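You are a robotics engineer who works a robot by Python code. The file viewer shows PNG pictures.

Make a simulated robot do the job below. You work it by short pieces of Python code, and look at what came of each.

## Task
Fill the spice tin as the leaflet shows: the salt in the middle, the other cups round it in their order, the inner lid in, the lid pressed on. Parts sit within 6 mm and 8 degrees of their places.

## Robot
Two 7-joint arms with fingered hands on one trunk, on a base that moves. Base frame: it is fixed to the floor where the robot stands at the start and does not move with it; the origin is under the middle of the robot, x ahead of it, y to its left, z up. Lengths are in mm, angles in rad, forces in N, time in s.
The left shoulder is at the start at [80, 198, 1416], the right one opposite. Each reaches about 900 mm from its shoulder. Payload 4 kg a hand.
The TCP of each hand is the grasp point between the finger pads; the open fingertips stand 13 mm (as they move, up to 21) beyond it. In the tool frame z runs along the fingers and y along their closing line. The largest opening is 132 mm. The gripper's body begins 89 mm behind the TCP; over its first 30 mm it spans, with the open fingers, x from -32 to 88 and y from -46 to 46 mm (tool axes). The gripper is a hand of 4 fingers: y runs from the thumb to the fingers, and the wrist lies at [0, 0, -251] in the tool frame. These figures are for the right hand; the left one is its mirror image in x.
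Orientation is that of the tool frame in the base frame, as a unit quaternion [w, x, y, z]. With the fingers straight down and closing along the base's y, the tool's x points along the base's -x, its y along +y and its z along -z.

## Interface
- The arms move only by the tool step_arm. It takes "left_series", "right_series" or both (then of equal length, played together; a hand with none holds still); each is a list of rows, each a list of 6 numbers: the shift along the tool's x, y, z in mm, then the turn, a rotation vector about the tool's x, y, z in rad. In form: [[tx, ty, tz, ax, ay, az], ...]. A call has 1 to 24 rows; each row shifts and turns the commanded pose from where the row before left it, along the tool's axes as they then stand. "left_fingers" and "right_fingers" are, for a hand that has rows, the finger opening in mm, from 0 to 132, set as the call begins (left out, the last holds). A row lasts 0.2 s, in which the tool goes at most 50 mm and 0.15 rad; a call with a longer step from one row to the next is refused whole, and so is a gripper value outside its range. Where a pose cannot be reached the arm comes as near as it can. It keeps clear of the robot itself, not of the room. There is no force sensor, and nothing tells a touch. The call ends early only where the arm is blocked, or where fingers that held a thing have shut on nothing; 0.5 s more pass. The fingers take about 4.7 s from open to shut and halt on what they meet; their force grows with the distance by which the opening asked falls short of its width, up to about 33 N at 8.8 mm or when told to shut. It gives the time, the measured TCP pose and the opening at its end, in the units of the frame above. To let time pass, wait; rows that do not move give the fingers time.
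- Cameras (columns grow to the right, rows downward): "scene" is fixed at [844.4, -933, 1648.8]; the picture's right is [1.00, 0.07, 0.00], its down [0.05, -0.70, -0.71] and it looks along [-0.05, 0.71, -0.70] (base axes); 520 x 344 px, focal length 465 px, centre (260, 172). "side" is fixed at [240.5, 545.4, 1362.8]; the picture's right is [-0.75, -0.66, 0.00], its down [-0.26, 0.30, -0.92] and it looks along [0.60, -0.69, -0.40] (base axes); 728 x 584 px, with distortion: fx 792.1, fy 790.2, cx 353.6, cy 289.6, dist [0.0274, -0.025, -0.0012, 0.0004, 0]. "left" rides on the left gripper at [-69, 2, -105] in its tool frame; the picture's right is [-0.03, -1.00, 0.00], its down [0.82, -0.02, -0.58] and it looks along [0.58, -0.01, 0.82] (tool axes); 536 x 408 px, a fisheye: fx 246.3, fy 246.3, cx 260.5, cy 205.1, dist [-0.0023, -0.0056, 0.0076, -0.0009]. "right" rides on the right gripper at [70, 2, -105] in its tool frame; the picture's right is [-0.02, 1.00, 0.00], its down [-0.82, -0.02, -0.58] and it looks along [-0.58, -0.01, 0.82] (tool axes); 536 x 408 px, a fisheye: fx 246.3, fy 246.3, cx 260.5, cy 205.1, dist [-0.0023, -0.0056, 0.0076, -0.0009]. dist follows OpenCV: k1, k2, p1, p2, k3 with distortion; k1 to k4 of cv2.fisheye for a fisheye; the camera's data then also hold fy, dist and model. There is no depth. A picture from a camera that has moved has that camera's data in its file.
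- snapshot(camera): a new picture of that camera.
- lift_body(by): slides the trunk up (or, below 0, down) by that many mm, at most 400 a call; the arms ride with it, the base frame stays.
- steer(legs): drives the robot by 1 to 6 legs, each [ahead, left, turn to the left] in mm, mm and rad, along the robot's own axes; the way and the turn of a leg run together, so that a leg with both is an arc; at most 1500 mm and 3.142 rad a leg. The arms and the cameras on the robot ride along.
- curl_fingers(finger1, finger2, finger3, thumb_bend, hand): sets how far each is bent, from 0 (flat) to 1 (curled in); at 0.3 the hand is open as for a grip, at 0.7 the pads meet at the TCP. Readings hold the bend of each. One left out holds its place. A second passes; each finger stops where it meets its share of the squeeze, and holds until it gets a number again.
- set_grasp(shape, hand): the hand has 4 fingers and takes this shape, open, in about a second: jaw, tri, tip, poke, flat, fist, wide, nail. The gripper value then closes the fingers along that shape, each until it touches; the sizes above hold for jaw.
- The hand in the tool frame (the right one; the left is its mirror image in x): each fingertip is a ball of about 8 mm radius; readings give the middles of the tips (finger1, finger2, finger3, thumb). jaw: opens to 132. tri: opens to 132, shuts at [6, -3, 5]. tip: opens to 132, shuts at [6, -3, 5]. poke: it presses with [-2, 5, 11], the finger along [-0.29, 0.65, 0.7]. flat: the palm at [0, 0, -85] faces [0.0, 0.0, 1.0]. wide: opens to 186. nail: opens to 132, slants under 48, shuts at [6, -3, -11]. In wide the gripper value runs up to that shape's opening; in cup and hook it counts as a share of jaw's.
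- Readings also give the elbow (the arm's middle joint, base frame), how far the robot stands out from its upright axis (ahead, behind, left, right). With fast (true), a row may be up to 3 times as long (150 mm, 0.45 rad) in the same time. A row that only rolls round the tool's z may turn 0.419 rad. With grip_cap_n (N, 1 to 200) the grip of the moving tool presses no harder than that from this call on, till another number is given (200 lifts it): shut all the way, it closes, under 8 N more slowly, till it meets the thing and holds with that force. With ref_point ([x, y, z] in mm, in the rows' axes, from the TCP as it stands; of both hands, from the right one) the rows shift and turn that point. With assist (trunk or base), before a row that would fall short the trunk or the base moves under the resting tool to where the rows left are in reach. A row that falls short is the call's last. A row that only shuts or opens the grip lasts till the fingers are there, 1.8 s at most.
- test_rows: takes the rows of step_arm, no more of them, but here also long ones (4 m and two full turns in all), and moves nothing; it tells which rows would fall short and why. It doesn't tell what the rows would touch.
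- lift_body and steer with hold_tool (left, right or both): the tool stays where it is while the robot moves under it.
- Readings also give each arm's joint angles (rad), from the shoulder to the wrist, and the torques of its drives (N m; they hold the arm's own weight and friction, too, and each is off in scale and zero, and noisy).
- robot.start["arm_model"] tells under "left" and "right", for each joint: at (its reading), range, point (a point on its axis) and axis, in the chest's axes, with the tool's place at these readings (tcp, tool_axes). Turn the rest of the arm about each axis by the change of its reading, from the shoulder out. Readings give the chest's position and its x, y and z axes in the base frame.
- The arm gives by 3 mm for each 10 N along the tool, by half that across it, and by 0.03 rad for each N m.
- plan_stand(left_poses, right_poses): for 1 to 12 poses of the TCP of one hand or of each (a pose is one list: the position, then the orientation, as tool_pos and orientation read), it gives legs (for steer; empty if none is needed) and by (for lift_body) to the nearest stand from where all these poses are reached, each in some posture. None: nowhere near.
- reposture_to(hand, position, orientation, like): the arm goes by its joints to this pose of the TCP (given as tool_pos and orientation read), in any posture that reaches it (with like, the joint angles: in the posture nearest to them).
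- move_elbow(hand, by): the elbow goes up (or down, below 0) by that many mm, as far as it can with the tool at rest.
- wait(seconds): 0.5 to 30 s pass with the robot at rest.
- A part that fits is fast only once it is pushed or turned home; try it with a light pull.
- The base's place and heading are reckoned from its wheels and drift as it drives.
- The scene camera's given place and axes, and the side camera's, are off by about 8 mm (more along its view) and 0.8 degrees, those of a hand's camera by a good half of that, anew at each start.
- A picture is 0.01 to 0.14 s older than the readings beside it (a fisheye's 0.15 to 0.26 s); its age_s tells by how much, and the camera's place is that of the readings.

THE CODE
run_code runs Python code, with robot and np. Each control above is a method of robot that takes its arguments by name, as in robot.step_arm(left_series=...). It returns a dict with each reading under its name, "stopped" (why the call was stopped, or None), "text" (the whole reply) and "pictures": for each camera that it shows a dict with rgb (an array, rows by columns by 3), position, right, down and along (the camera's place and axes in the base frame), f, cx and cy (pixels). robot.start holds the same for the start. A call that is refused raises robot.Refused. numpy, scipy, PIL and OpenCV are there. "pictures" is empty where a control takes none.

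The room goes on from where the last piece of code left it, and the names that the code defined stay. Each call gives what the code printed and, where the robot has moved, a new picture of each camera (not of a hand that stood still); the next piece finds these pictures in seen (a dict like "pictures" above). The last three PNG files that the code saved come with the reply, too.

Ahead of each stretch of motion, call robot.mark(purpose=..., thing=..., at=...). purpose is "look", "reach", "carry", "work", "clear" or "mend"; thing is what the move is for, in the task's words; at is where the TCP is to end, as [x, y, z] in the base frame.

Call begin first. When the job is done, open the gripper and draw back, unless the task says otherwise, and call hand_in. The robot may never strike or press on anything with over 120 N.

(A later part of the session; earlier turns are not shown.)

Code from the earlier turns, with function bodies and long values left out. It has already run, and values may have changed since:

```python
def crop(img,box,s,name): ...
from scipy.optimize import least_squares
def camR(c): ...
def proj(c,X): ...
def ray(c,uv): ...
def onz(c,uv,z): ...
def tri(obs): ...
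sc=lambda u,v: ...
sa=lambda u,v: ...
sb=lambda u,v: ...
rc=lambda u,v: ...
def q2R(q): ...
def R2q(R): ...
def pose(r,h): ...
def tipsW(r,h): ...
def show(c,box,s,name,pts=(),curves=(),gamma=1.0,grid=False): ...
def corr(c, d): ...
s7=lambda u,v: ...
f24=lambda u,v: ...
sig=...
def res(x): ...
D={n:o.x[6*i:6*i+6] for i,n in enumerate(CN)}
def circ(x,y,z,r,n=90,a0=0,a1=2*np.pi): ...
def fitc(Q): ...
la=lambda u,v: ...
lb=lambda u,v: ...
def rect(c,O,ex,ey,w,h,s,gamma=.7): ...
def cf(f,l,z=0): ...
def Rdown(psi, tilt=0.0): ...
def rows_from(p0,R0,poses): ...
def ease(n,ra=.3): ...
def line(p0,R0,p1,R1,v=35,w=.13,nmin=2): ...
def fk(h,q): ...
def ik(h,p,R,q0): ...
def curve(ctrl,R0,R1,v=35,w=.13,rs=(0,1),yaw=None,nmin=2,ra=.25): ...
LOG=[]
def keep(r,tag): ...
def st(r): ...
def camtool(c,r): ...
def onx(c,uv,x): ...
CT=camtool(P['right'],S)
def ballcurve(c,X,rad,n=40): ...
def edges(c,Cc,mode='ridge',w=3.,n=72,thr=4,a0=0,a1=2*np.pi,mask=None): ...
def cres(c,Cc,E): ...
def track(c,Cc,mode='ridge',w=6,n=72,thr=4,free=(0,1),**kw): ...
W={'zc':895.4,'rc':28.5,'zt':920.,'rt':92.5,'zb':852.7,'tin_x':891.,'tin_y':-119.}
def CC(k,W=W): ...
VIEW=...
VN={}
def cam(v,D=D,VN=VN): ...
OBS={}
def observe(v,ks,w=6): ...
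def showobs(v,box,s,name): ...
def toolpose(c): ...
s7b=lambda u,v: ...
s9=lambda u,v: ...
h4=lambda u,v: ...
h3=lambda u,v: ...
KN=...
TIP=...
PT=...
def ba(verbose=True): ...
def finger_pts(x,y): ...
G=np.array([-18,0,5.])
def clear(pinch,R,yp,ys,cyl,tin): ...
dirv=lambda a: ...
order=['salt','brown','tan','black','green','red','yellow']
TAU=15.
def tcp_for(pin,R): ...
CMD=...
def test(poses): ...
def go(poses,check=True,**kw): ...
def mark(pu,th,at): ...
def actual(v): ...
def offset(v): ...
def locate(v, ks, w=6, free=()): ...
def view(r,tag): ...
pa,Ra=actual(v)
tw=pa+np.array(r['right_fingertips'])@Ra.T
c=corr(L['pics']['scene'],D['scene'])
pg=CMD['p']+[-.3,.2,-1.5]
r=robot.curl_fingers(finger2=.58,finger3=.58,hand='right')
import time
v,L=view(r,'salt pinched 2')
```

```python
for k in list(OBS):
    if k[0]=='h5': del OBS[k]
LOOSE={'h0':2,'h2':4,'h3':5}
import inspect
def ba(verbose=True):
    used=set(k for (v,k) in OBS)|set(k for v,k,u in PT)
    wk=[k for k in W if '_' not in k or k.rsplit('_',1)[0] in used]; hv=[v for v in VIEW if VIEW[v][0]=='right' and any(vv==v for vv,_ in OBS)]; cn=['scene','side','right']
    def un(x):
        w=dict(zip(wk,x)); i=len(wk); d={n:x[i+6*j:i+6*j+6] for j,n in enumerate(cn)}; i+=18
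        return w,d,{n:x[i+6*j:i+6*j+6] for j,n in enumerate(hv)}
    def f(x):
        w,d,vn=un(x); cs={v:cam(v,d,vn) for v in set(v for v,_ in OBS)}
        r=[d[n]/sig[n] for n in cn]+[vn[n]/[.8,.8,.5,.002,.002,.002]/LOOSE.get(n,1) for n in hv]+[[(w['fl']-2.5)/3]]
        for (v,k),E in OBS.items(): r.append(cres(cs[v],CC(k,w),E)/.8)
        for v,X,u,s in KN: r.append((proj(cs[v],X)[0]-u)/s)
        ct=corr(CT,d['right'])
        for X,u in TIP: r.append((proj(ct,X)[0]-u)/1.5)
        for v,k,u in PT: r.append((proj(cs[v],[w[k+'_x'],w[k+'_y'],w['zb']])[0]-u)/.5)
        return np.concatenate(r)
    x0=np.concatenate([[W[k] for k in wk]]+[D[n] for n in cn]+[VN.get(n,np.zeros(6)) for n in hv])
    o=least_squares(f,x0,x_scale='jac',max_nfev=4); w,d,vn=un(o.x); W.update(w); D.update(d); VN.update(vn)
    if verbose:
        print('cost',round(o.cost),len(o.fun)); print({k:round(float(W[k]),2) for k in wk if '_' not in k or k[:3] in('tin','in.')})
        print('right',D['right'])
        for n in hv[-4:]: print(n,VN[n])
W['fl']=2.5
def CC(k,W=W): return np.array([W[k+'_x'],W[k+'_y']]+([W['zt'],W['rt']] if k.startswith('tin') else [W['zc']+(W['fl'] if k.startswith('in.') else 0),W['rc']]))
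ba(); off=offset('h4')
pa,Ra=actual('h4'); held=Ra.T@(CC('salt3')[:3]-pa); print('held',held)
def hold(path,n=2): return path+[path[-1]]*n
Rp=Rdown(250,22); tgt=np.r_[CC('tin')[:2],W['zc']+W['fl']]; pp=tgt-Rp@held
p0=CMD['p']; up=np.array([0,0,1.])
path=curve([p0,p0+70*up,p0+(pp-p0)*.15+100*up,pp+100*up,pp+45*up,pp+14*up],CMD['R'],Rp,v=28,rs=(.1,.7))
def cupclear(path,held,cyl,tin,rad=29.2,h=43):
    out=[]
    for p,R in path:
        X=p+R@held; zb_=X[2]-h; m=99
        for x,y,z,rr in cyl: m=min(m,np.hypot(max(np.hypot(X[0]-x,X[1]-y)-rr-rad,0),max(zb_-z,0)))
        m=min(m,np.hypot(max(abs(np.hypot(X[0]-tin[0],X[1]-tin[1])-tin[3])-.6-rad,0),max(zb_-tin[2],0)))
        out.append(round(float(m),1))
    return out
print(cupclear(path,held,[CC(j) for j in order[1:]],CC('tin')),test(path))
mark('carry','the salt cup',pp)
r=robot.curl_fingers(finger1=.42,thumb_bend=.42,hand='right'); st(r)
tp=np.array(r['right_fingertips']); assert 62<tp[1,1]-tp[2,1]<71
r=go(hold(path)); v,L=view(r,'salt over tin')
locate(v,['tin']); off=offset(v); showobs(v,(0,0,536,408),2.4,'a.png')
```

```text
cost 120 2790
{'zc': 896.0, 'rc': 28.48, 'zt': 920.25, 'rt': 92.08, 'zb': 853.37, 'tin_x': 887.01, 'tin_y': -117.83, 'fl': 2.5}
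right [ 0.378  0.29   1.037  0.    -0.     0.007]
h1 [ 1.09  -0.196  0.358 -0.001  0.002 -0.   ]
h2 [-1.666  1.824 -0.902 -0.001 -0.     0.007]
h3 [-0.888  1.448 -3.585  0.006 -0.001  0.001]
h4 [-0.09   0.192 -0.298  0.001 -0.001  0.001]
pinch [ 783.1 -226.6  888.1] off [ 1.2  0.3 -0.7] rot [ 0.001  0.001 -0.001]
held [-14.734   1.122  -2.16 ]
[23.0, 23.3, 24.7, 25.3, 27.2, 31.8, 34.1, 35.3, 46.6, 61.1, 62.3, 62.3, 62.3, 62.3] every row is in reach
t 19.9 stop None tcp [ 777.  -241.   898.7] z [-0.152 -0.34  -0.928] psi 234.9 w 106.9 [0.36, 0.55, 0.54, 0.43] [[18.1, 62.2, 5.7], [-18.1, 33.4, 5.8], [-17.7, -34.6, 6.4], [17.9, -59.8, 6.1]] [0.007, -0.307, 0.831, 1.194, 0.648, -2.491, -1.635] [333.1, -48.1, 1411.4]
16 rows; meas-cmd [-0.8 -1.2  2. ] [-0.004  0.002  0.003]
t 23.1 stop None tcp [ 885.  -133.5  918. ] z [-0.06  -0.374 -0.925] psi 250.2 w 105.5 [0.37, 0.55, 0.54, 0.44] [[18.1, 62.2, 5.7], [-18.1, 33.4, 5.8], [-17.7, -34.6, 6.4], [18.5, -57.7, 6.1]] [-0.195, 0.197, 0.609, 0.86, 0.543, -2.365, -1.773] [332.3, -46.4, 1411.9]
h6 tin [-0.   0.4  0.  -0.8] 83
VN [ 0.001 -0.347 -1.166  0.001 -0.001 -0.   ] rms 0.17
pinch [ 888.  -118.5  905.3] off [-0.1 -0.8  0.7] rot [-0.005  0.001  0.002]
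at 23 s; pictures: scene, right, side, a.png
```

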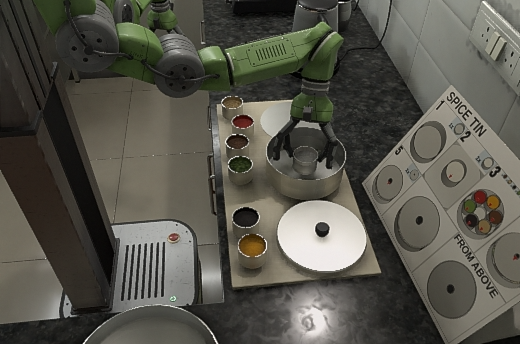

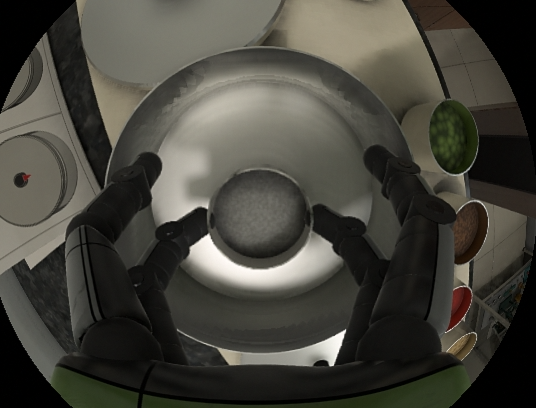

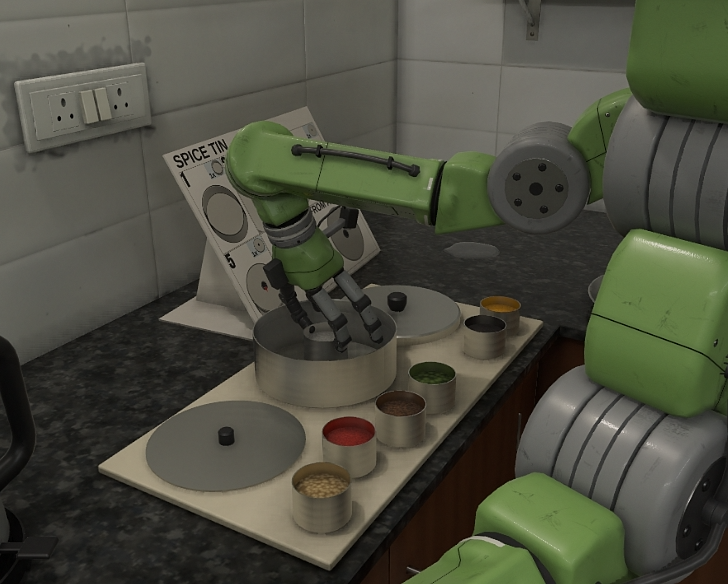

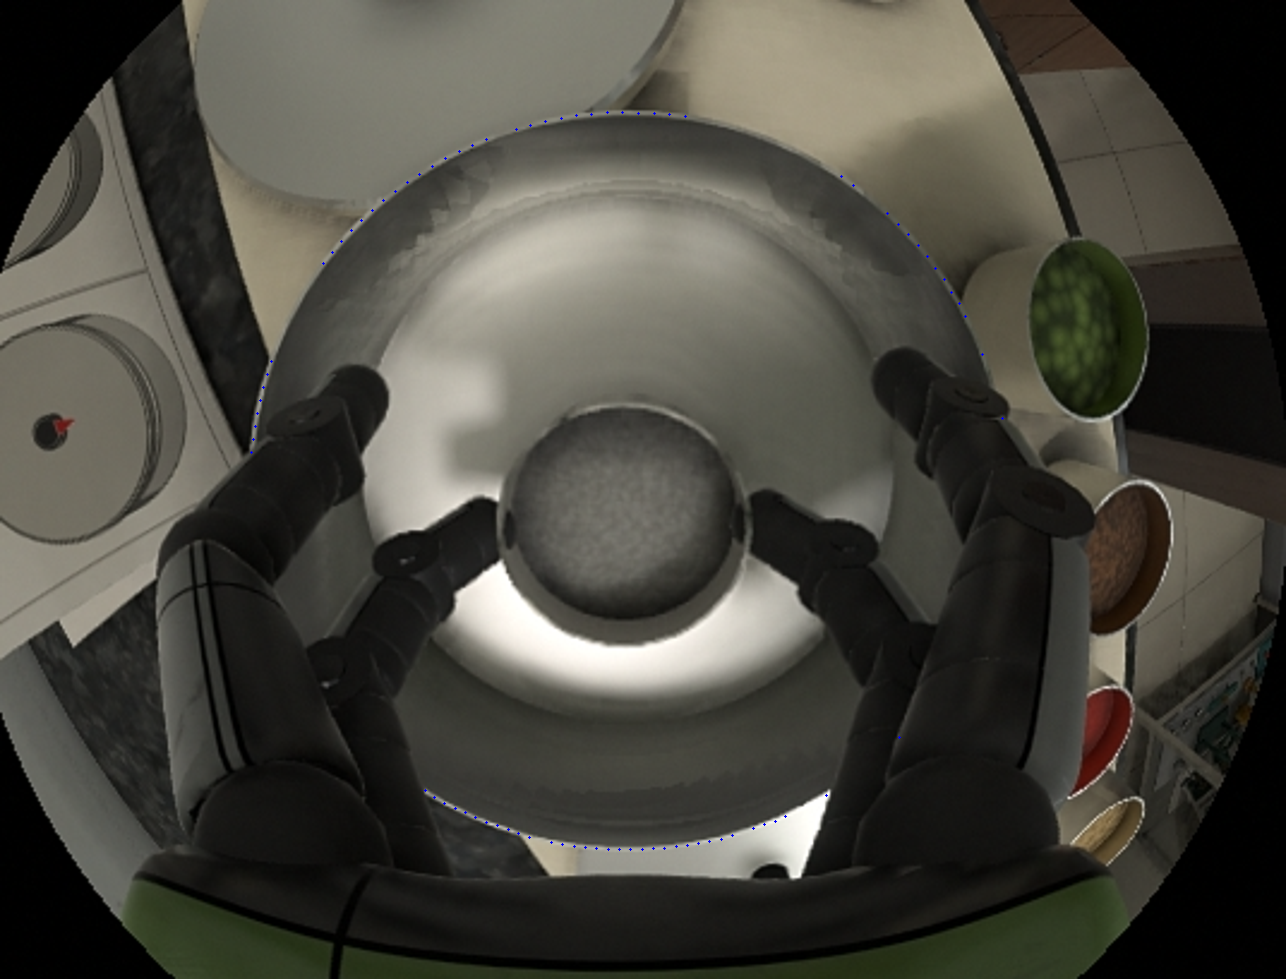

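```python
locate(v,['tin','green','brown','red','tan']); ba(); off=offset(v)
def heldrim(v,held,mode='ridge'):
    pa,Ra=actual(v); X=pa+Ra@held
    Cc,E=track(cam(v),np.r_[X,W['rc']],mode=mode,w=6,free=(0,1,2),thr=3)
    print('held rim',Cc[:3].round(1),'pred',X.round(1),len(E[0]),'in tool',(Ra.T@(Cc[:3]-pa)).round(1)); return Cc
Cc=heldrim(v,held)
show(cam(v),(90,30,440,370),3.5,'a.png',curves=[circ(*Cc),circ(Cc[0],Cc[1],Cc[2]-42,28.9),circ(*CC('tin'),200),circ(W['tin_x'],W['tin_y'],W['zb']+2.5,91.4,200)],gamma=.7)
show(corr(L['pics']['scene'],D['scene']),(255,115,355,210),10,'b.png',curves=[circ(*Cc,40),circ(Cc[0],Cc[1],Cc[2]-42,28.9,40)],gamma=.7)
```

```text
h6 tin [-0.   0.4  0.  -0.8] 83
h6 green [ 1.9  0.3  0.  -0.4] 59
h6 brown [ 1.5 -0.4  0.  -0.2] 44
h6 red [ 1.  -0.9  0.   0. ] 42
h6 tan [ 0.7 -0.8  0.  -0.5] 44
VN [-0.271  0.528 -1.309  0.005  0.001  0.001] rms 0.18
cost 130 3068
{'zc': 895.74, 'rc': 28.52, 'zt': 920.04, 'rt': 92.15, 'zb': 853.17, 'tin_x': 886.87, 'tin_y': -117.51, 'fl': 2.5}
right [0.208 0.556 0.721 0.002 0.001 0.007]
h2 [-1.51   1.51  -0.619 -0.003 -0.001  0.007]
h3 [-0.686  1.182 -3.217  0.005 -0.002  0.   ]
h4 [-0.052  0.077  0.083  0.001 -0.001  0.001]
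h6 [-0.011  0.318 -0.788  0.002  0.     0.001]
pinch [ 888.  -117.9  905.1] off [-0.2 -0.3  0.4] rot [-0.006  0.002  0.001]
held rim [ 887.7 -118.2  912.2] pred [ 886.9 -118.   912.9] 27 in tool [-15.    0.3  -1.5]
at 23 s; pictures: a.png, b.png
```

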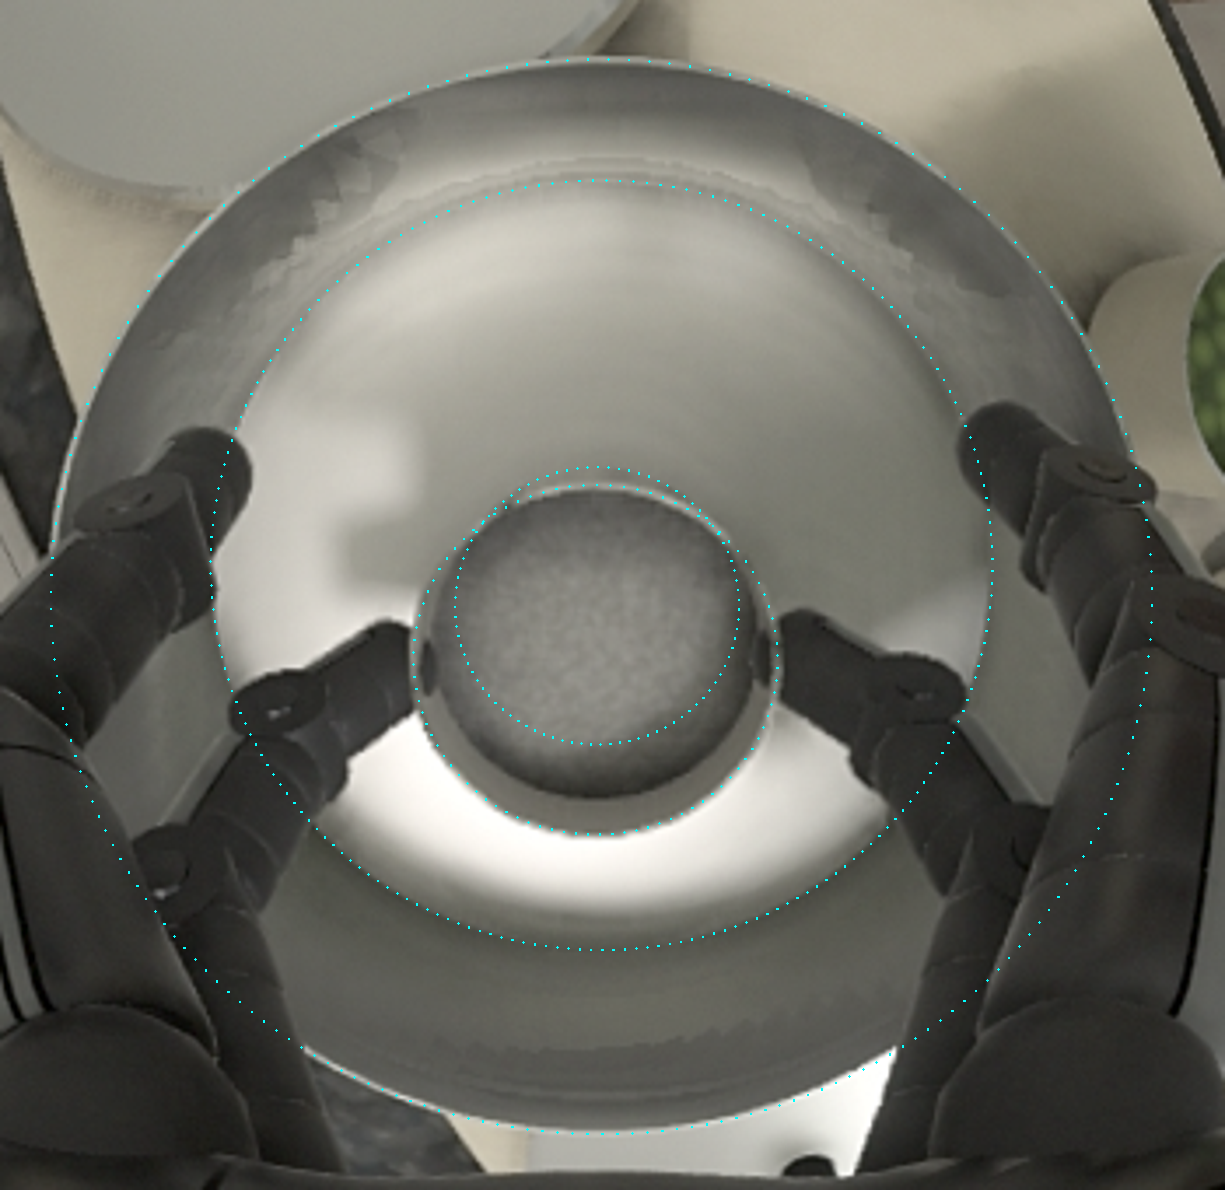

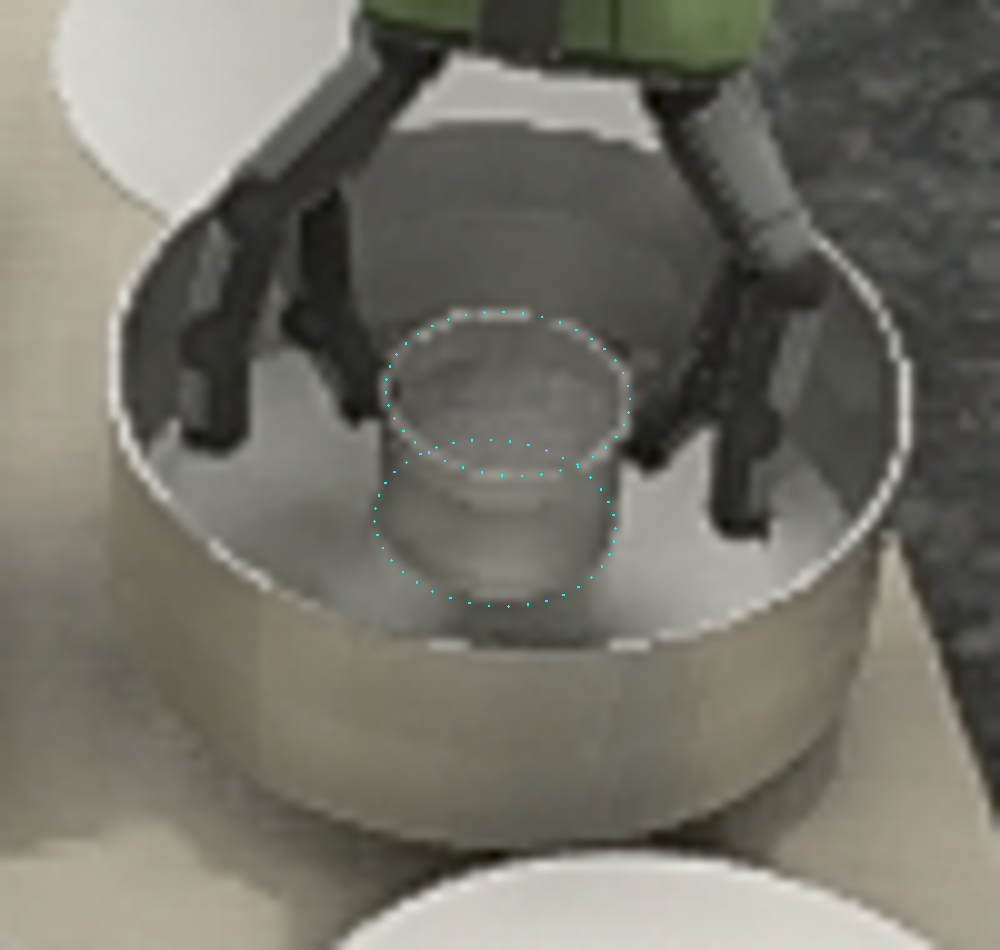

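```python
pp=CMD['p']+np.r_[CC('tin')[:2],W['zc']+3]-Cc[:3]; mark('carry','the salt cup',pp)
r=go(hold(curve([CMD['p'],pp+6*up,pp],CMD['R'],CMD['R'],v=6),1)); v,L=view(r,'salt down')
locate(v,['tin','green','brown','red','tan']); off=offset(v); Cc=heldrim(v,held)
show(cam(v),(90,30,440,370),3,'a.png',curves=[circ(*Cc),circ(*CC('tin'),200)],gamma=.7)
print(r['right_joint torques'],LOG[-2]['r']['right_joint torques'])
```

```text
4 rows; meas-cmd [-1.6 -0.9  0.2] [-0.004  0.002  0.002]
t 24.0 stop None tcp [ 883.5 -132.5  902.8] z [-0.06  -0.374 -0.926] psi 250.1 w 105.5 [0.37, 0.55, 0.54, 0.44] [[18.1, 62.2, 5.7], [-18.1, 33.4, 5.8], [-17.7, -34.6, 6.4], [18.5, -57.7, 6.1]] [-0.197, 0.209, 0.569, 0.852, 0.508, -2.309, -1.798] [332.4, -46.4, 1411.9]
h7 tin [-0.9 -1.9  0.  -3.4] 82
h7 green [ 3.7 -0.6  0.  -0.9] 52
h7 brown [ 3.9 -3.   0.  -0.8] 65
h7 red [ 3.8 -5.4  0.  -0.8] 50
h7 tan [ 4.6 -7.3  0.  -1.3] 44
VN [-0.752  1.442 -2.736  0.001  0.004  0.001] rms 0.2
pinch [ 887.3 -117.   893. ] off [-0.1 -0.   1.8] rot [-0.006  0.006  0.   ]
held rim [ 886.9 -117.3  900.5] pred [ 886.1 -117.1  900.9] 32 in tool [-14.8   0.3  -1.8]
[-0.69, 14.81, 9.98, 5.39, -0.57, -0.56, -0.18] [-0.27, 14.33, 9.74, 5.53, -0.51, -0.58, -0.12]
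at 24 s; pictures: scene, right, side, a.png
```

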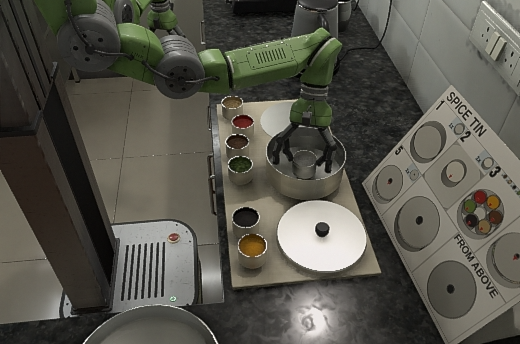

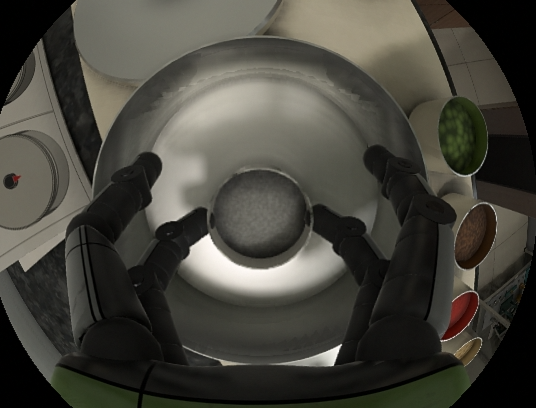

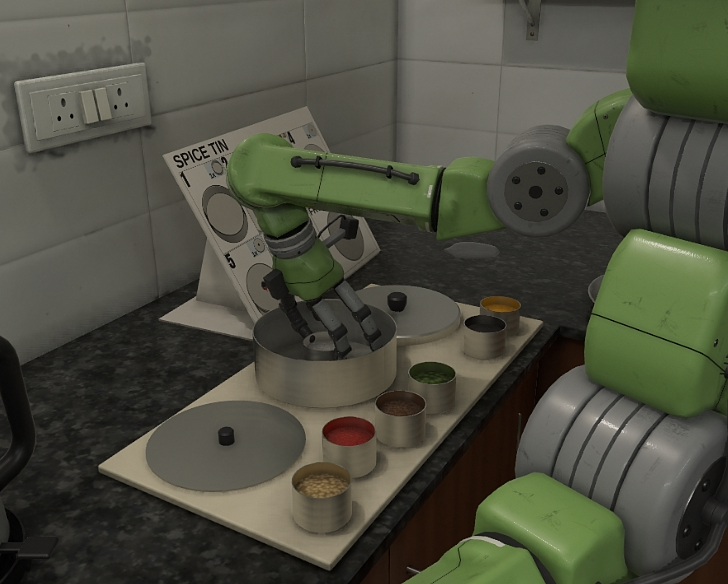

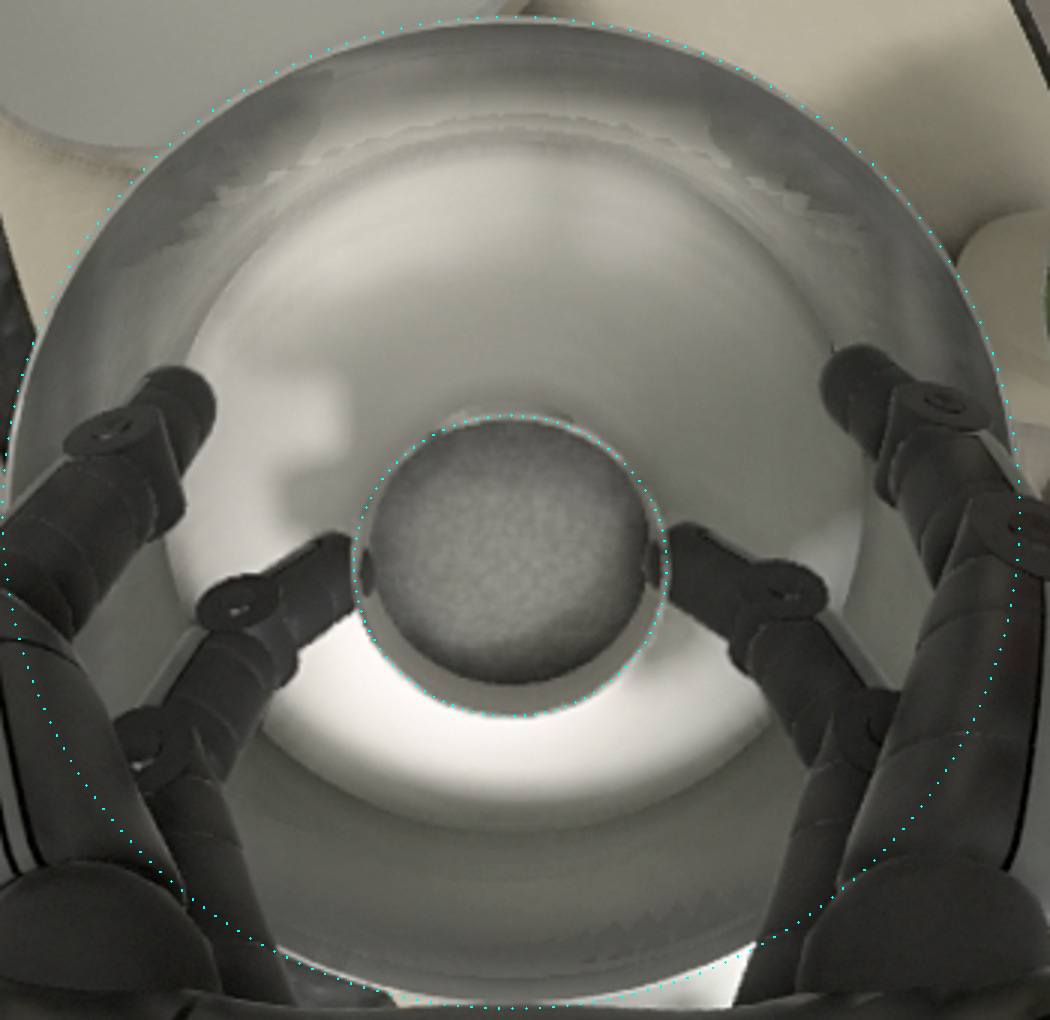

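```python
def observe(v,ks,w=6):
    o=[]
    for k in ks:
        Cc,E=track(cam(v),CC(k),w=w,n=180 if k.startswith('tin') else 72,free=(0,1,2) if VIEW[v][0]=='right' else (0,1),thr=3.5)
        if Cc is None: o.append(k+' none'); continue
        o.append('%s %s n%d'%(k,(Cc-CC(k))[:3].round(1),len(E[0])))
        if len(E[0])>=22 and abs(Cc[2]-CC(k)[2])<7: OBS[v,k]=E
        else: o[-1]+=' X'
    print(v,'; '.join(o))
for k in list(OBS):
    if k[0]=='h7': del OBS[k]
mark('clear','the salt cup',CMD['p']+50*up)
r=robot.curl_fingers(finger2=.48,finger3=.48,hand='right'); st(r)
v,L=view(r,'salt released'); W['in.salt_x'],W['in.salt_y']=Cc[:2]
locate(v,['tin','green','brown','red','tan'],free=['in.salt']); ba(); off=offset(v); showobs(v,(0,0,536,408),2.4,'a.png')
pin=CC('brown')[:3]-[0,0,5]
for a in range(230,310,5): print(a,{k:round(float(v),1) for k,v in clear(pin,Rdown(a,TAU),44,102,[(*CC(j)[:3],28.9) for j in order[2:]],CC('tin')).items()})
```

```text
t 24.9 stop None tcp [ 883.8 -132.1  902.6] z [-0.06  -0.371 -0.927] psi 250.1 w 93.4 [0.42, 0.47, 0.47, 0.43] [[17.5, 54.8, 5.5], [-17.8, 45.0, 4.9], [-18.2, -45.5, 5.4], [18.6, -54.0, 5.4]] [-0.197, 0.209, 0.571, 0.853, 0.508, -2.309, -1.798] [332.2, -46.4, 1411.9]
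h8 tin [ 0.3 -0.1 -0.8] n81; green [-0.1  0.  -1.1] n53; brown [ 0.5 -0.1 -0.3] n69; red [ 0.6 -0.3 -0.4] n51; tan [-1.9  2.9 -1.9] n43; in.salt [-0.1 -0.9  2.4] n27
in.salt [ 885.9 -117.4]
VN [ 0.425  0.429 -0.719  0.001 -0.001 -0.001] rms 0.29
cost 142 3398
{'zc': 895.6, 'rc': 28.54, 'zt': 919.86, 'rt': 92.19, 'zb': 853.0, 'tin_x': 887.0, 'tin_y': -117.52, 'fl': 5.45, 'in.salt_x': 886.6, 'in.salt_y': -117.96}
right [0.201 0.644 0.603 0.003 0.001 0.007]
h3 [-0.734  1.043 -3.069  0.005 -0.001  0.001]
h4 [-0.07  -0.042  0.227  0.    -0.001  0.001]
h6 [-0.195  0.252 -0.57   0.002  0.001  0.001]
h8 [ 0.254  0.334 -0.51   0.001 -0.    -0.001]
pinch [ 886.8 -117.3  891.2] off [-0.6 -0.3 -0. ] rot [-0.005 -0.     0.001]
230 {'pinch-cup': 26.3, 'pinch-tin': 19.6, 'spare-cup': 29.0, 'spare-tin': -5.3}
235 {'pinch-cup': 30.2, 'pinch-tin': 19.7, 'spare-cup': 35.0, 'spare-tin': -5.8}
240 {'pinch-cup': 34.0, 'pinch-tin': 20.3, 'spare-cup': 41.2, 'spare-tin': -0.5}
245 {'pinch-cup': 37.8, 'pinch-tin': 21.4, 'spare-cup': 47.5, 'spare-tin': 3.7}
250 {'pinch-cup': 41.6, 'pinch-tin': 23.0, 'spare-cup': 53.7, 'spare-tin': 6.4}
255 {'pinch-cup': 45.3, 'pinch-tin': 25.0, 'spare-cup': 59.5, 'spare-tin': 7.8}
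260 {'pinch-cup': 49.0, 'pinch-tin': 27.4, 'spare-cup': 64.8, 'spare-tin': 8.0}
265 {'pinch-cup': 46.0, 'pinch-tin': 30.1, 'spare-cup': 70.1, 'spare-tin': 7.0}
270 {'pinch-cup': 42.1, 'pinch-tin': 33.2, 'spare-cup': 75.3, 'spare-tin': 4.7}
275 {'pinch-cup': 38.1, 'pinch-tin': 36.6, 'spare-cup': 70.5, 'spare-tin': 1.3}
280 {'pinch-cup': 34.2, 'pinch-tin': 40.3, 'spare-cup': 65.2, 'spare-tin': -3.5}
285 {'pinch-cup': 30.2, 'pinch-tin': 44.2, 'spare-cup': 60.0, 'spare-tin': -8.0}
290 {'pinch-cup': 26.3, 'pinch-tin': 47.5, 'spare-cup': 54.2, 'spare-tin': -0.7}
295 {'pinch-cup': 22.3, 'pinch-tin': 50.9, 'spare-cup': 48.0, 'spare-tin': 7.9}
300 {'pinch-cup': 18.5, 'pinch-tin': 54.5, 'spare-cup': 41.8, 'spare-tin': 16.9}
305 {'pinch-cup': 14.7, 'pinch-tin': 58.2, 'spare-cup': 35.5, 'spare-tin': 26.0}
at 25 s; pictures: scene, right, side, a.png
```

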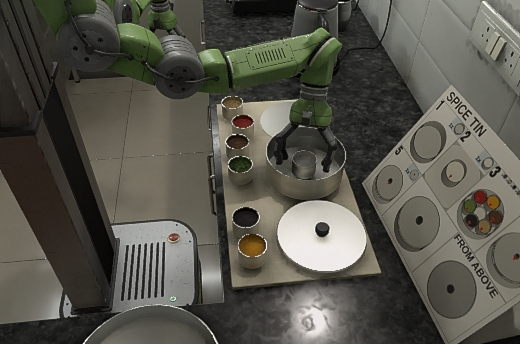

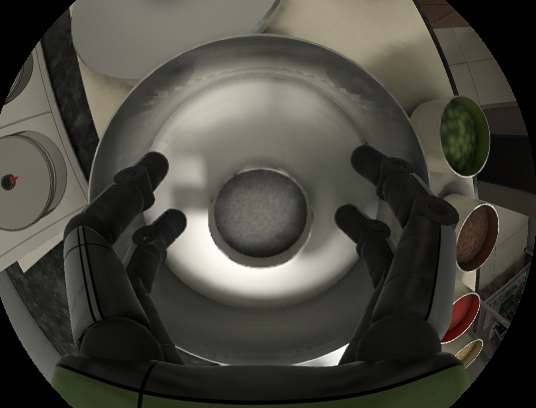

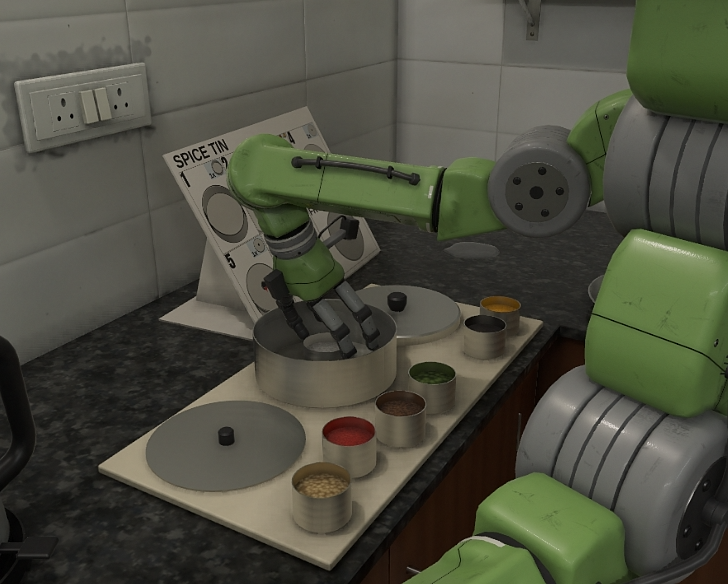

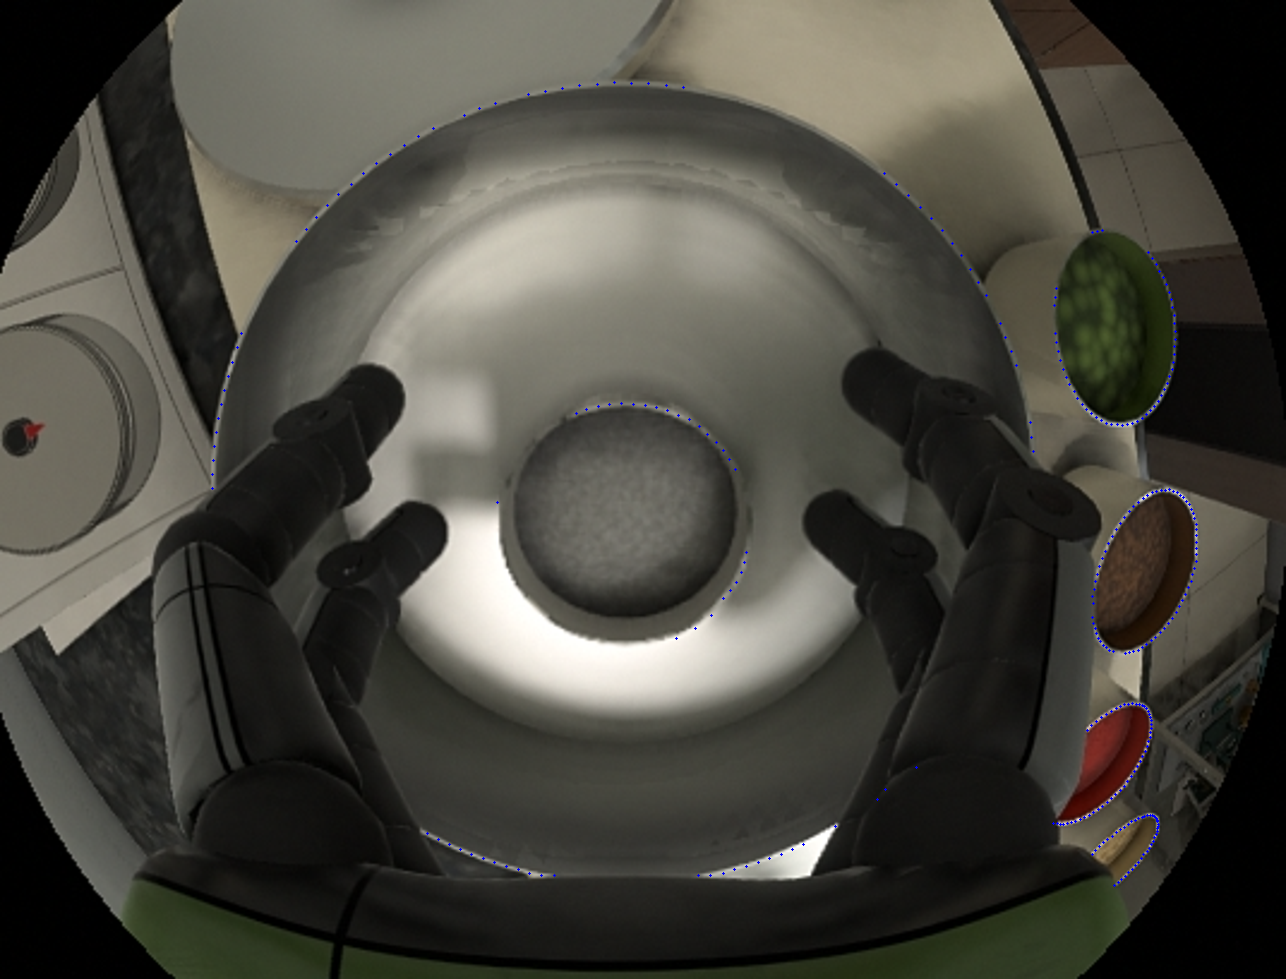

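```python
del OBS['h8','in.salt']; W['fl']=3.
board=list(order[1:]); inside=['in.salt']
def cyls(ex=()): return [(*CC(j)[:3],29.) for j in board+inside if j not in ex]
def pathclear(path,yp,ys,ex=()):
    return [round(float(min(clear(p+R@G,R,yp,ys,cyls(ex),CC('tin')).values())),1) for p,R in path]
Rg=Rdown(258,TAU); pg=tcp_for(CC('brown')[:3]-5.5*up,Rg); p0=CMD['p']
path=curve([p0,p0+50*up,p0+(pg-p0)*.2+75*up,pg+72*up,pg+42*up],CMD['R'],Rg,v=35,rs=(.15,.9))
print(pathclear(path,45,54))
mark('reach','the brown cup',pg)
r=go(path)
r=robot.curl_fingers(finger1=0.,thumb_bend=0.,hand='right'); st(r)
v,L=view(r,'hover brown'); locate(v,['tin']+board); off=offset(v); showobs(v,(0,0,536,408),2,'a.png')
```

```text
[8.0, 25.2, 36.3, 35.4, 49.7, 38.6, 32.7, 29.2, 22.4]
9 rows; meas-cmd [-1.4 -1.1 -0.7] [0.001 0.003 0.001]
t 27.2 stop None tcp [718.6 -84.  940.9] z [-0.008 -0.258 -0.966] psi 258.1 w 93.3 [0.42, 0.48, 0.48, 0.43] [[17.1, 53.8, 5.0], [-18.1, 43.8, 5.7], [-17.7, -43.8, 4.5], [18.6, -54.0, 5.4]] [-0.454, -0.599, 1.237, 1.119, 0.75, -2.475, -1.562] [332.8, -46.5, 1415.5]
t 28.4 stop None tcp [718.3 -84.1 941.1] z [-0.008 -0.258 -0.966] psi 258.1 w 168.1 [0.13, 0.48, 0.48, 0.32] [[17.9, 92.6, -5.9], [-18.1, 43.8, 5.7], [-17.7, -43.8, 4.5], [18.2, -90.5, -5.1]] [-0.454, -0.599, 1.239, 1.119, 0.752, -2.477, -1.562] [332.3, -46.6, 1415.5]
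h9 tin [-0.8 -0.4  0.5] n98; brown [-0.4 -0.4  0.6] n54; tan [-0.4  0.   0.4] n72; black none; green [-0.6 -0.3  0.2] n66; red [-0.3 -1.   1.4] n72; yellow none
VN [-0.623  0.51   0.37   0.002  0.001 -0.001] rms 0.16
pinch [719.8 -66.9 932.1] off [-0.5 -0.1  0. ] rot [-0.001  0.003 -0.   ]
at 28 s; pictures: scene, right, side, a.png
```

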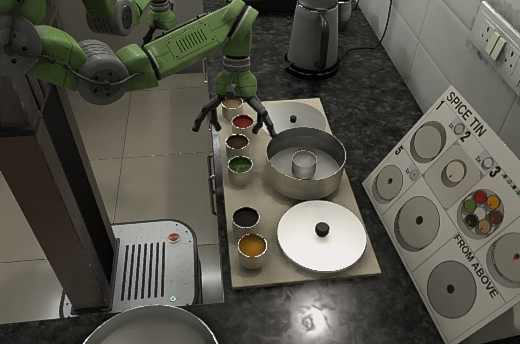

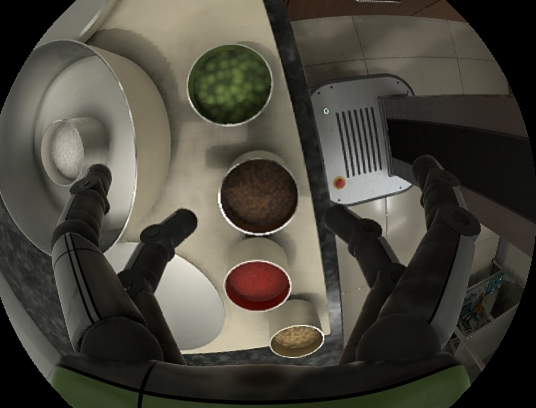

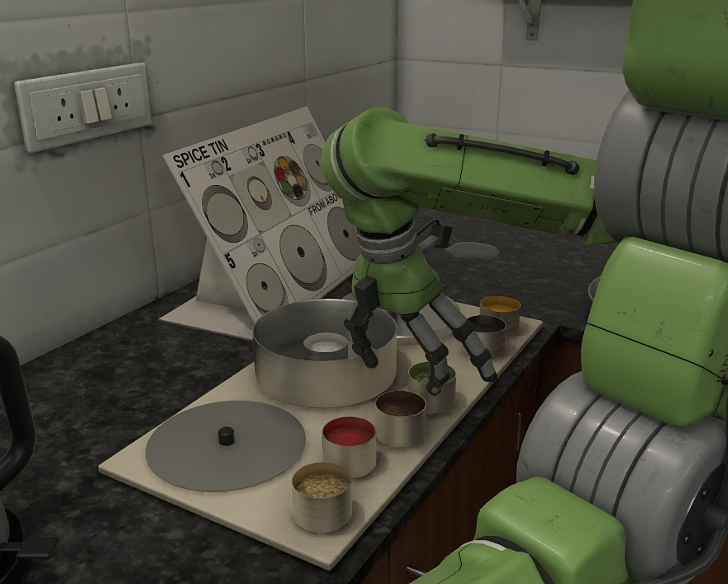

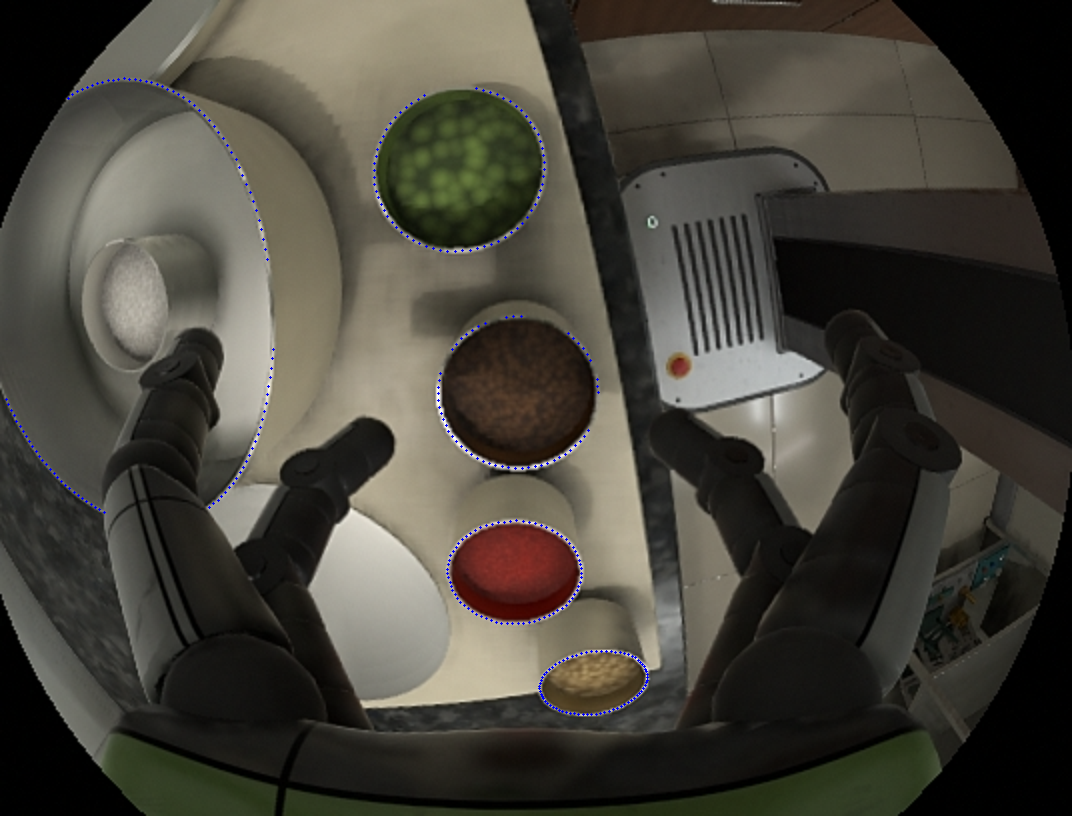

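```python
r=robot.wait(seconds=.5); st(r)
def finger_pts(x,y):
    s=np.sign(y); y=abs(y)
    if y>90: J=[(102,-13),(86.5,-33.5),(67,-59),(36,-100)]
    else:
        J=[(y,5),(np.interp(y,[4.6,48,74],[22,53,64.5]),np.interp(y,[4.6,48,74],[-15,-20.5,-20])),(np.interp(y,[4.6,48,74],[37,55,55]),np.interp(y,[4.6,48,74],[-44,-52,-52])),(36,-100)]
    rad=[(8,8),(9.2,9.5),(11,11)]; out=[]
    for (a,b),(r0,r1) in zip(zip(J[:-1],J[1:]),rad):
        for t in np.linspace(0,1,14): out.append([x,s*(a[0]+t*(b[0]-a[0])),a[1]+t*(b[1]-a[1]),r0+t*(r1-r0)])
    return np.array(out)
ba(); W['fl']=3.; off=offset(v)
ctc=corr(CT,D['right']); print(onx(ctc,[f24(845,543),f24(405,554),f24(330,670)],-8))
tin=CC('tin'); Tc=np.r_[tin[:2],0]; zi=W['zc']+3
for tau in (8,15):
  for e in (2,3,4,5,6,7,8):
    pin=Tc+(60.5+e)*dirv(0)+[0,0,zi-5]
    cyl=[(*Tc[:2],zi,29)]+[(*(Tc+60.5*dirv(a))[:2],zi,29) for a in (61,-61)]
    o=clear(pin,Rdown(0,tau),38,102,cyl,tin); print('last',tau,e,{k:round(float(v),1) for k,v in o.items()})
for e,o_ in ((0,10),(0,12),(0,14),(2,8),(2,10),(4,6)):
    R=Rdown(-o_,15); pin=Tc+60.5*dirv(0)+e*dirv(-o_)+[0,0,zi-5]
    cyl=[(*Tc[:2],zi,29)]+[(*(Tc+60.5*dirv(a))[:2],zi,29) for a in (59.5,)]
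    o=clear(pin,R,38,102,cyl,tin); print('mid',e,o_,{k:round(float(v),1) for k,v in o.items()})
```

```text
t 28.9 stop None tcp [718.3 -84.1 941.1] z [-0.008 -0.258 -0.966] psi 258.1 w 183.9 [0.04, 0.48, 0.48, 0.28] [[18.0, 99.8, -11.2], [-18.1, 43.8, 5.7], [-17.7, -43.8, 4.5], [18.3, -98.7, -9.6]] [-0.454, -0.599, 1.239, 1.119, 0.752, -2.477, -1.562] [332.3, -46.6, 1415.5]
cost 146 3739
{'zc': 895.58, 'rc': 28.55, 'zt': 919.81, 'rt': 92.25, 'zb': 852.91, 'tin_x': 886.98, 'tin_y': -117.52, 'fl': 2.5}
right [0.094 0.701 0.658 0.003 0.001 0.006]
h4 [-0.078 -0.155  0.16   0.    -0.001  0.001]
h6 [-0.1    0.225 -0.658  0.002  0.001  0.001]
h8 [ 0.355  0.289 -0.591  0.    -0.001 -0.001]
h9 [-0.417  0.243  0.325  0.001  0.    -0.001]
pinch [719.6 -67.1 932.1] off [-0.6 -0.2 -0. ] rot [-0.001  0.003 -0.001]
[[ -8.     46.126 -16.334]
 [ -8.    -45.5   -16.405]
 [ -8.    -51.406 -47.982]]
last 8 2 {'pinch-cup': -2.0, 'pinch-tin': 7.5, 'spare-cup': 47.5, 'spare-tin': 28.5}
last 8 3 {'pinch-cup': -1.2, 'pinch-tin': 6.7, 'spare-cup': 48.2, 'spare-tin': 29.1}
last 8 4 {'pinch-cup': -0.3, 'pinch-tin': 5.9, 'spare-cup': 49.0, 'spare-tin': 29.7}
last 8 5 {'pinch-cup': 0.6, 'pinch-tin': 5.1, 'spare-cup': 49.7, 'spare-tin': 30.4}
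last 8 6 {'pinch-cup': 1.5, 'pinch-tin': 4.3, 'spare-cup': 50.5, 'spare-tin': 31.0}
last 8 7 {'pinch-cup': 2.5, 'pinch-tin': 3.5, 'spare-cup': 51.2, 'spare-tin': 31.7}
last 8 8 {'pinch-cup': 3.4, 'pinch-tin': 2.7, 'spare-cup': 52.0, 'spare-tin': 32.3}
last 15 2 {'pinch-cup': -2.9, 'pinch-tin': 9.8, 'spare-cup': 46.5, 'spare-tin': 26.9}
last 15 3 {'pinch-cup': -2.0, 'pinch-tin': 9.0, 'spare-cup': 47.1, 'spare-tin': 27.5}
last 15 4 {'pinch-cup': -1.1, 'pinch-tin': 8.2, 'spare-cup': 47.8, 'spare-tin': 28.1}
last 15 5 {'pinch-cup': -0.2, 'pinch-tin': 7.4, 'spare-cup': 48.5, 'spare-tin': 28.6}
last 15 6 {'pinch-cup': 0.7, 'pinch-tin': 6.7, 'spare-cup': 49.2, 'spare-tin': 29.2}
last 15 7 {'pinch-cup': 1.6, 'pinch-tin': 5.9, 'spare-cup': 49.9, 'spare-tin': 29.8}
last 15 8 {'pinch-cup': 2.4, 'pinch-tin': 5.1, 'spare-cup': 50.7, 'spare-tin': 30.4}
mid 0 10 {'pinch-cup': 0.2, 'pinch-tin': 4.8, 'spare-cup': 52.7, 'spare-tin': 19.7}
mid 0 12 {'pinch-cup': 1.6, 'pinch-tin': 3.5, 'spare-cup': 54.3, 'spare-tin': 18.5}
mid 0 14 {'pinch-cup': 2.9, 'pinch-tin': 2.3, 'spare-cup': 55.9, 'spare-tin': 17.4}
mid 2 8 {'pinch-cup': 0.8, 'pinch-tin': 4.6, 'spare-cup': 52.5, 'spare-tin': 22.0}
mid 2 10 {'pinch-cup': 2.1, 'pinch-tin': 3.4, 'spare-cup': 54.0, 'spare-tin': 20.8}
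mid 4 6 {'pinch-cup': 1.3, 'pinch-tin': 4.4, 'spare-cup': 52.2, 'spare-tin': 24.4}
at 29 s; pictures: scene, right, side
```

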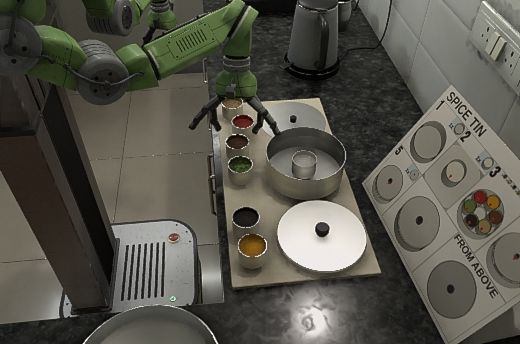

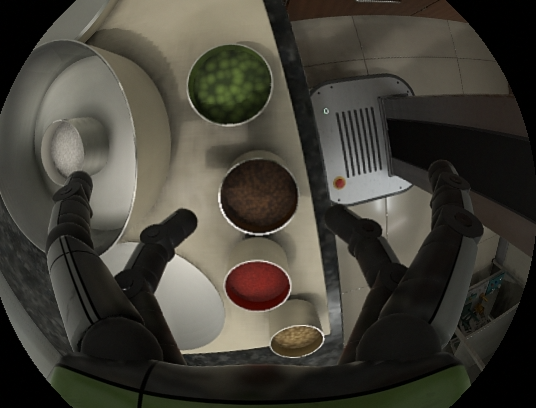

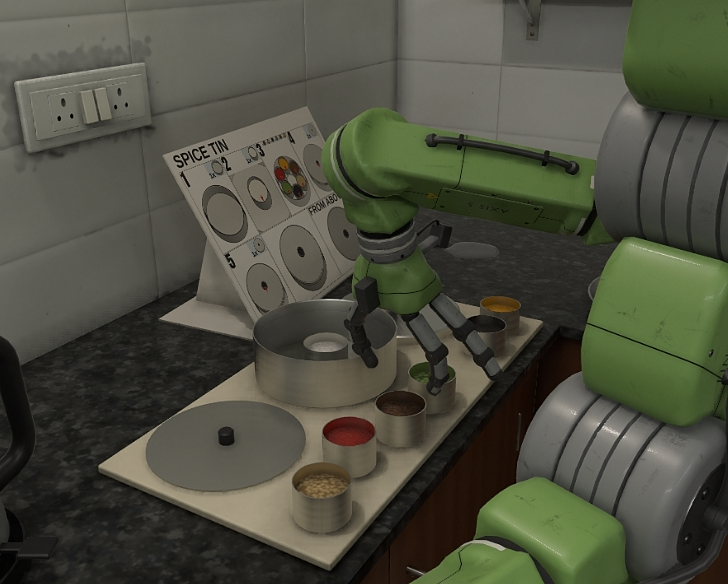

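```python
NV=[0]
def fresh(k):
    NV[0]+=1; n='%s#%d'%(k,NV[0]); W[n+'_x'],W[n+'_y']=W[k+'_x'],W[k+'_y']; return n
def pinch(k,Rg,off,d=5.5,e=0.,num=.57):
    global held,v,L,r
    xh=Rg[:,0]*[1,1,0]; xh/=np.linalg.norm(xh)
    want=CC(k)[:3]-d*up+e*xh; pg=tcp_for(want,Rg)-off
    path=curve([CMD['p'],pg+min(15,.5*(CMD['p'][2]-pg[2]))*up,pg],CMD['R'],Rg,v=14); pc=pathclear(path,44,102,[k.split('#')[0]]); print(pc); assert min(pc)>3
    mark('reach','the %s cup'%k.split('#')[0],pg); r=go(path)
    ref=['tin']+[j for j in board if j!=k.split('#')[0]]
    v,L=view(r,'at '+k); n=fresh(k); LOOSE[v]=5; locate(v,ref,free=[n]); pa,Ra=actual(v); err=(pa+Ra@G-e*xh-CC(n)[:3])[:2]; print('err',err)
    assert (v,n) in OBS and np.linalg.norm(err)<2.5
    for kk in list(OBS):
        if kk[0]==v: del OBS[kk]
    r=robot.curl_fingers(finger2=num,finger3=num,hand='right'); st(r)
    v,L=view(r,k+' pinched'); locate(v,ref,free=[n]); offset(v)
    pa,Ra=actual(v); held=Ra.T@(CC(n)[:3]-pa); g=pa+Ra@G-CC(n)[:3]; print('held',held,'e',g@xh,'d',-g[2])
    showobs(v,(0,0,536,408),2,'a.png')
pinch('brown',Rg,off)
```

```text
[31.0, 22.0, 13.9, 8.7]
4 rows; meas-cmd [ 0.4  0.3 -0.8] [ 0.001  0.003 -0.001]
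t 30.1 stop None tcp [721.  -82.6 898.8] z [-0.008 -0.258 -0.966] psi 258.0 w 186.6 [0.0, 0.48, 0.48, 0.1] [[18.4, 103.3, -13.7], [-18.1, 43.8, 5.7], [-17.7, -43.8, 4.5], [18.0, -97.6, -11.6]] [-0.452, -0.52, 1.086, 1.107, 0.644, -2.318, -1.658] [332.4, -46.5, 1415.5]
h10 tin [ 0.6  0.7 -2.4] n60; tan [ 0.8  1.5 -2.2] n24; black none; green [ 0.8  0.9 -2.9] n63; red [ 0.7  0.4 -1.6] n63; yellow none; brown#1 [ 0.8  0.9 -2.3] n47
brown#1 [720.3 -67. ]
VN [ 0.888  0.406 -2.521  0.003 -0.001 -0.   ] rms 0.15
err [1.61  0.686]
t 31.2 stop None tcp [720.3 -82.1 899.8] z [-0.007 -0.256 -0.967] psi 258.0 w 186.6 [0.0, 0.54, 0.54, 0.0] [[18.4, 103.3, -13.7], [-18.0, 32.9, 6.4], [-18.0, -34.4, 5.9], [18.0, -97.6, -11.6]] [-0.452, -0.524, 1.087, 1.11, 0.646, -2.32, -1.66] [332.5, -47.5, 1415.1]
h11 tin [-1.2  0.9 -1.4] n60; tan [-1.1  0.3 -0.2] n23; black none; green [-1.2  0.9 -1.6] n67; red [-1.4  0.4 -0.5] n66; yellow none; brown#1 [ 0.8  0.9 -1.2] n53
brown#1 [722.4 -67.1]
VN [-1.014  0.013 -1.37   0.003 -0.002  0.   ] rms 0.17
pinch [722.4 -65.8 890.1] off [1.5 1.  0. ] rot [-0.001  0.003 -0.   ]
held [-15.333   0.      0.039] e -1.2873598462980471 d 5.4829938640381215
at 31 s; pictures: scene, right, side, a.png
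```

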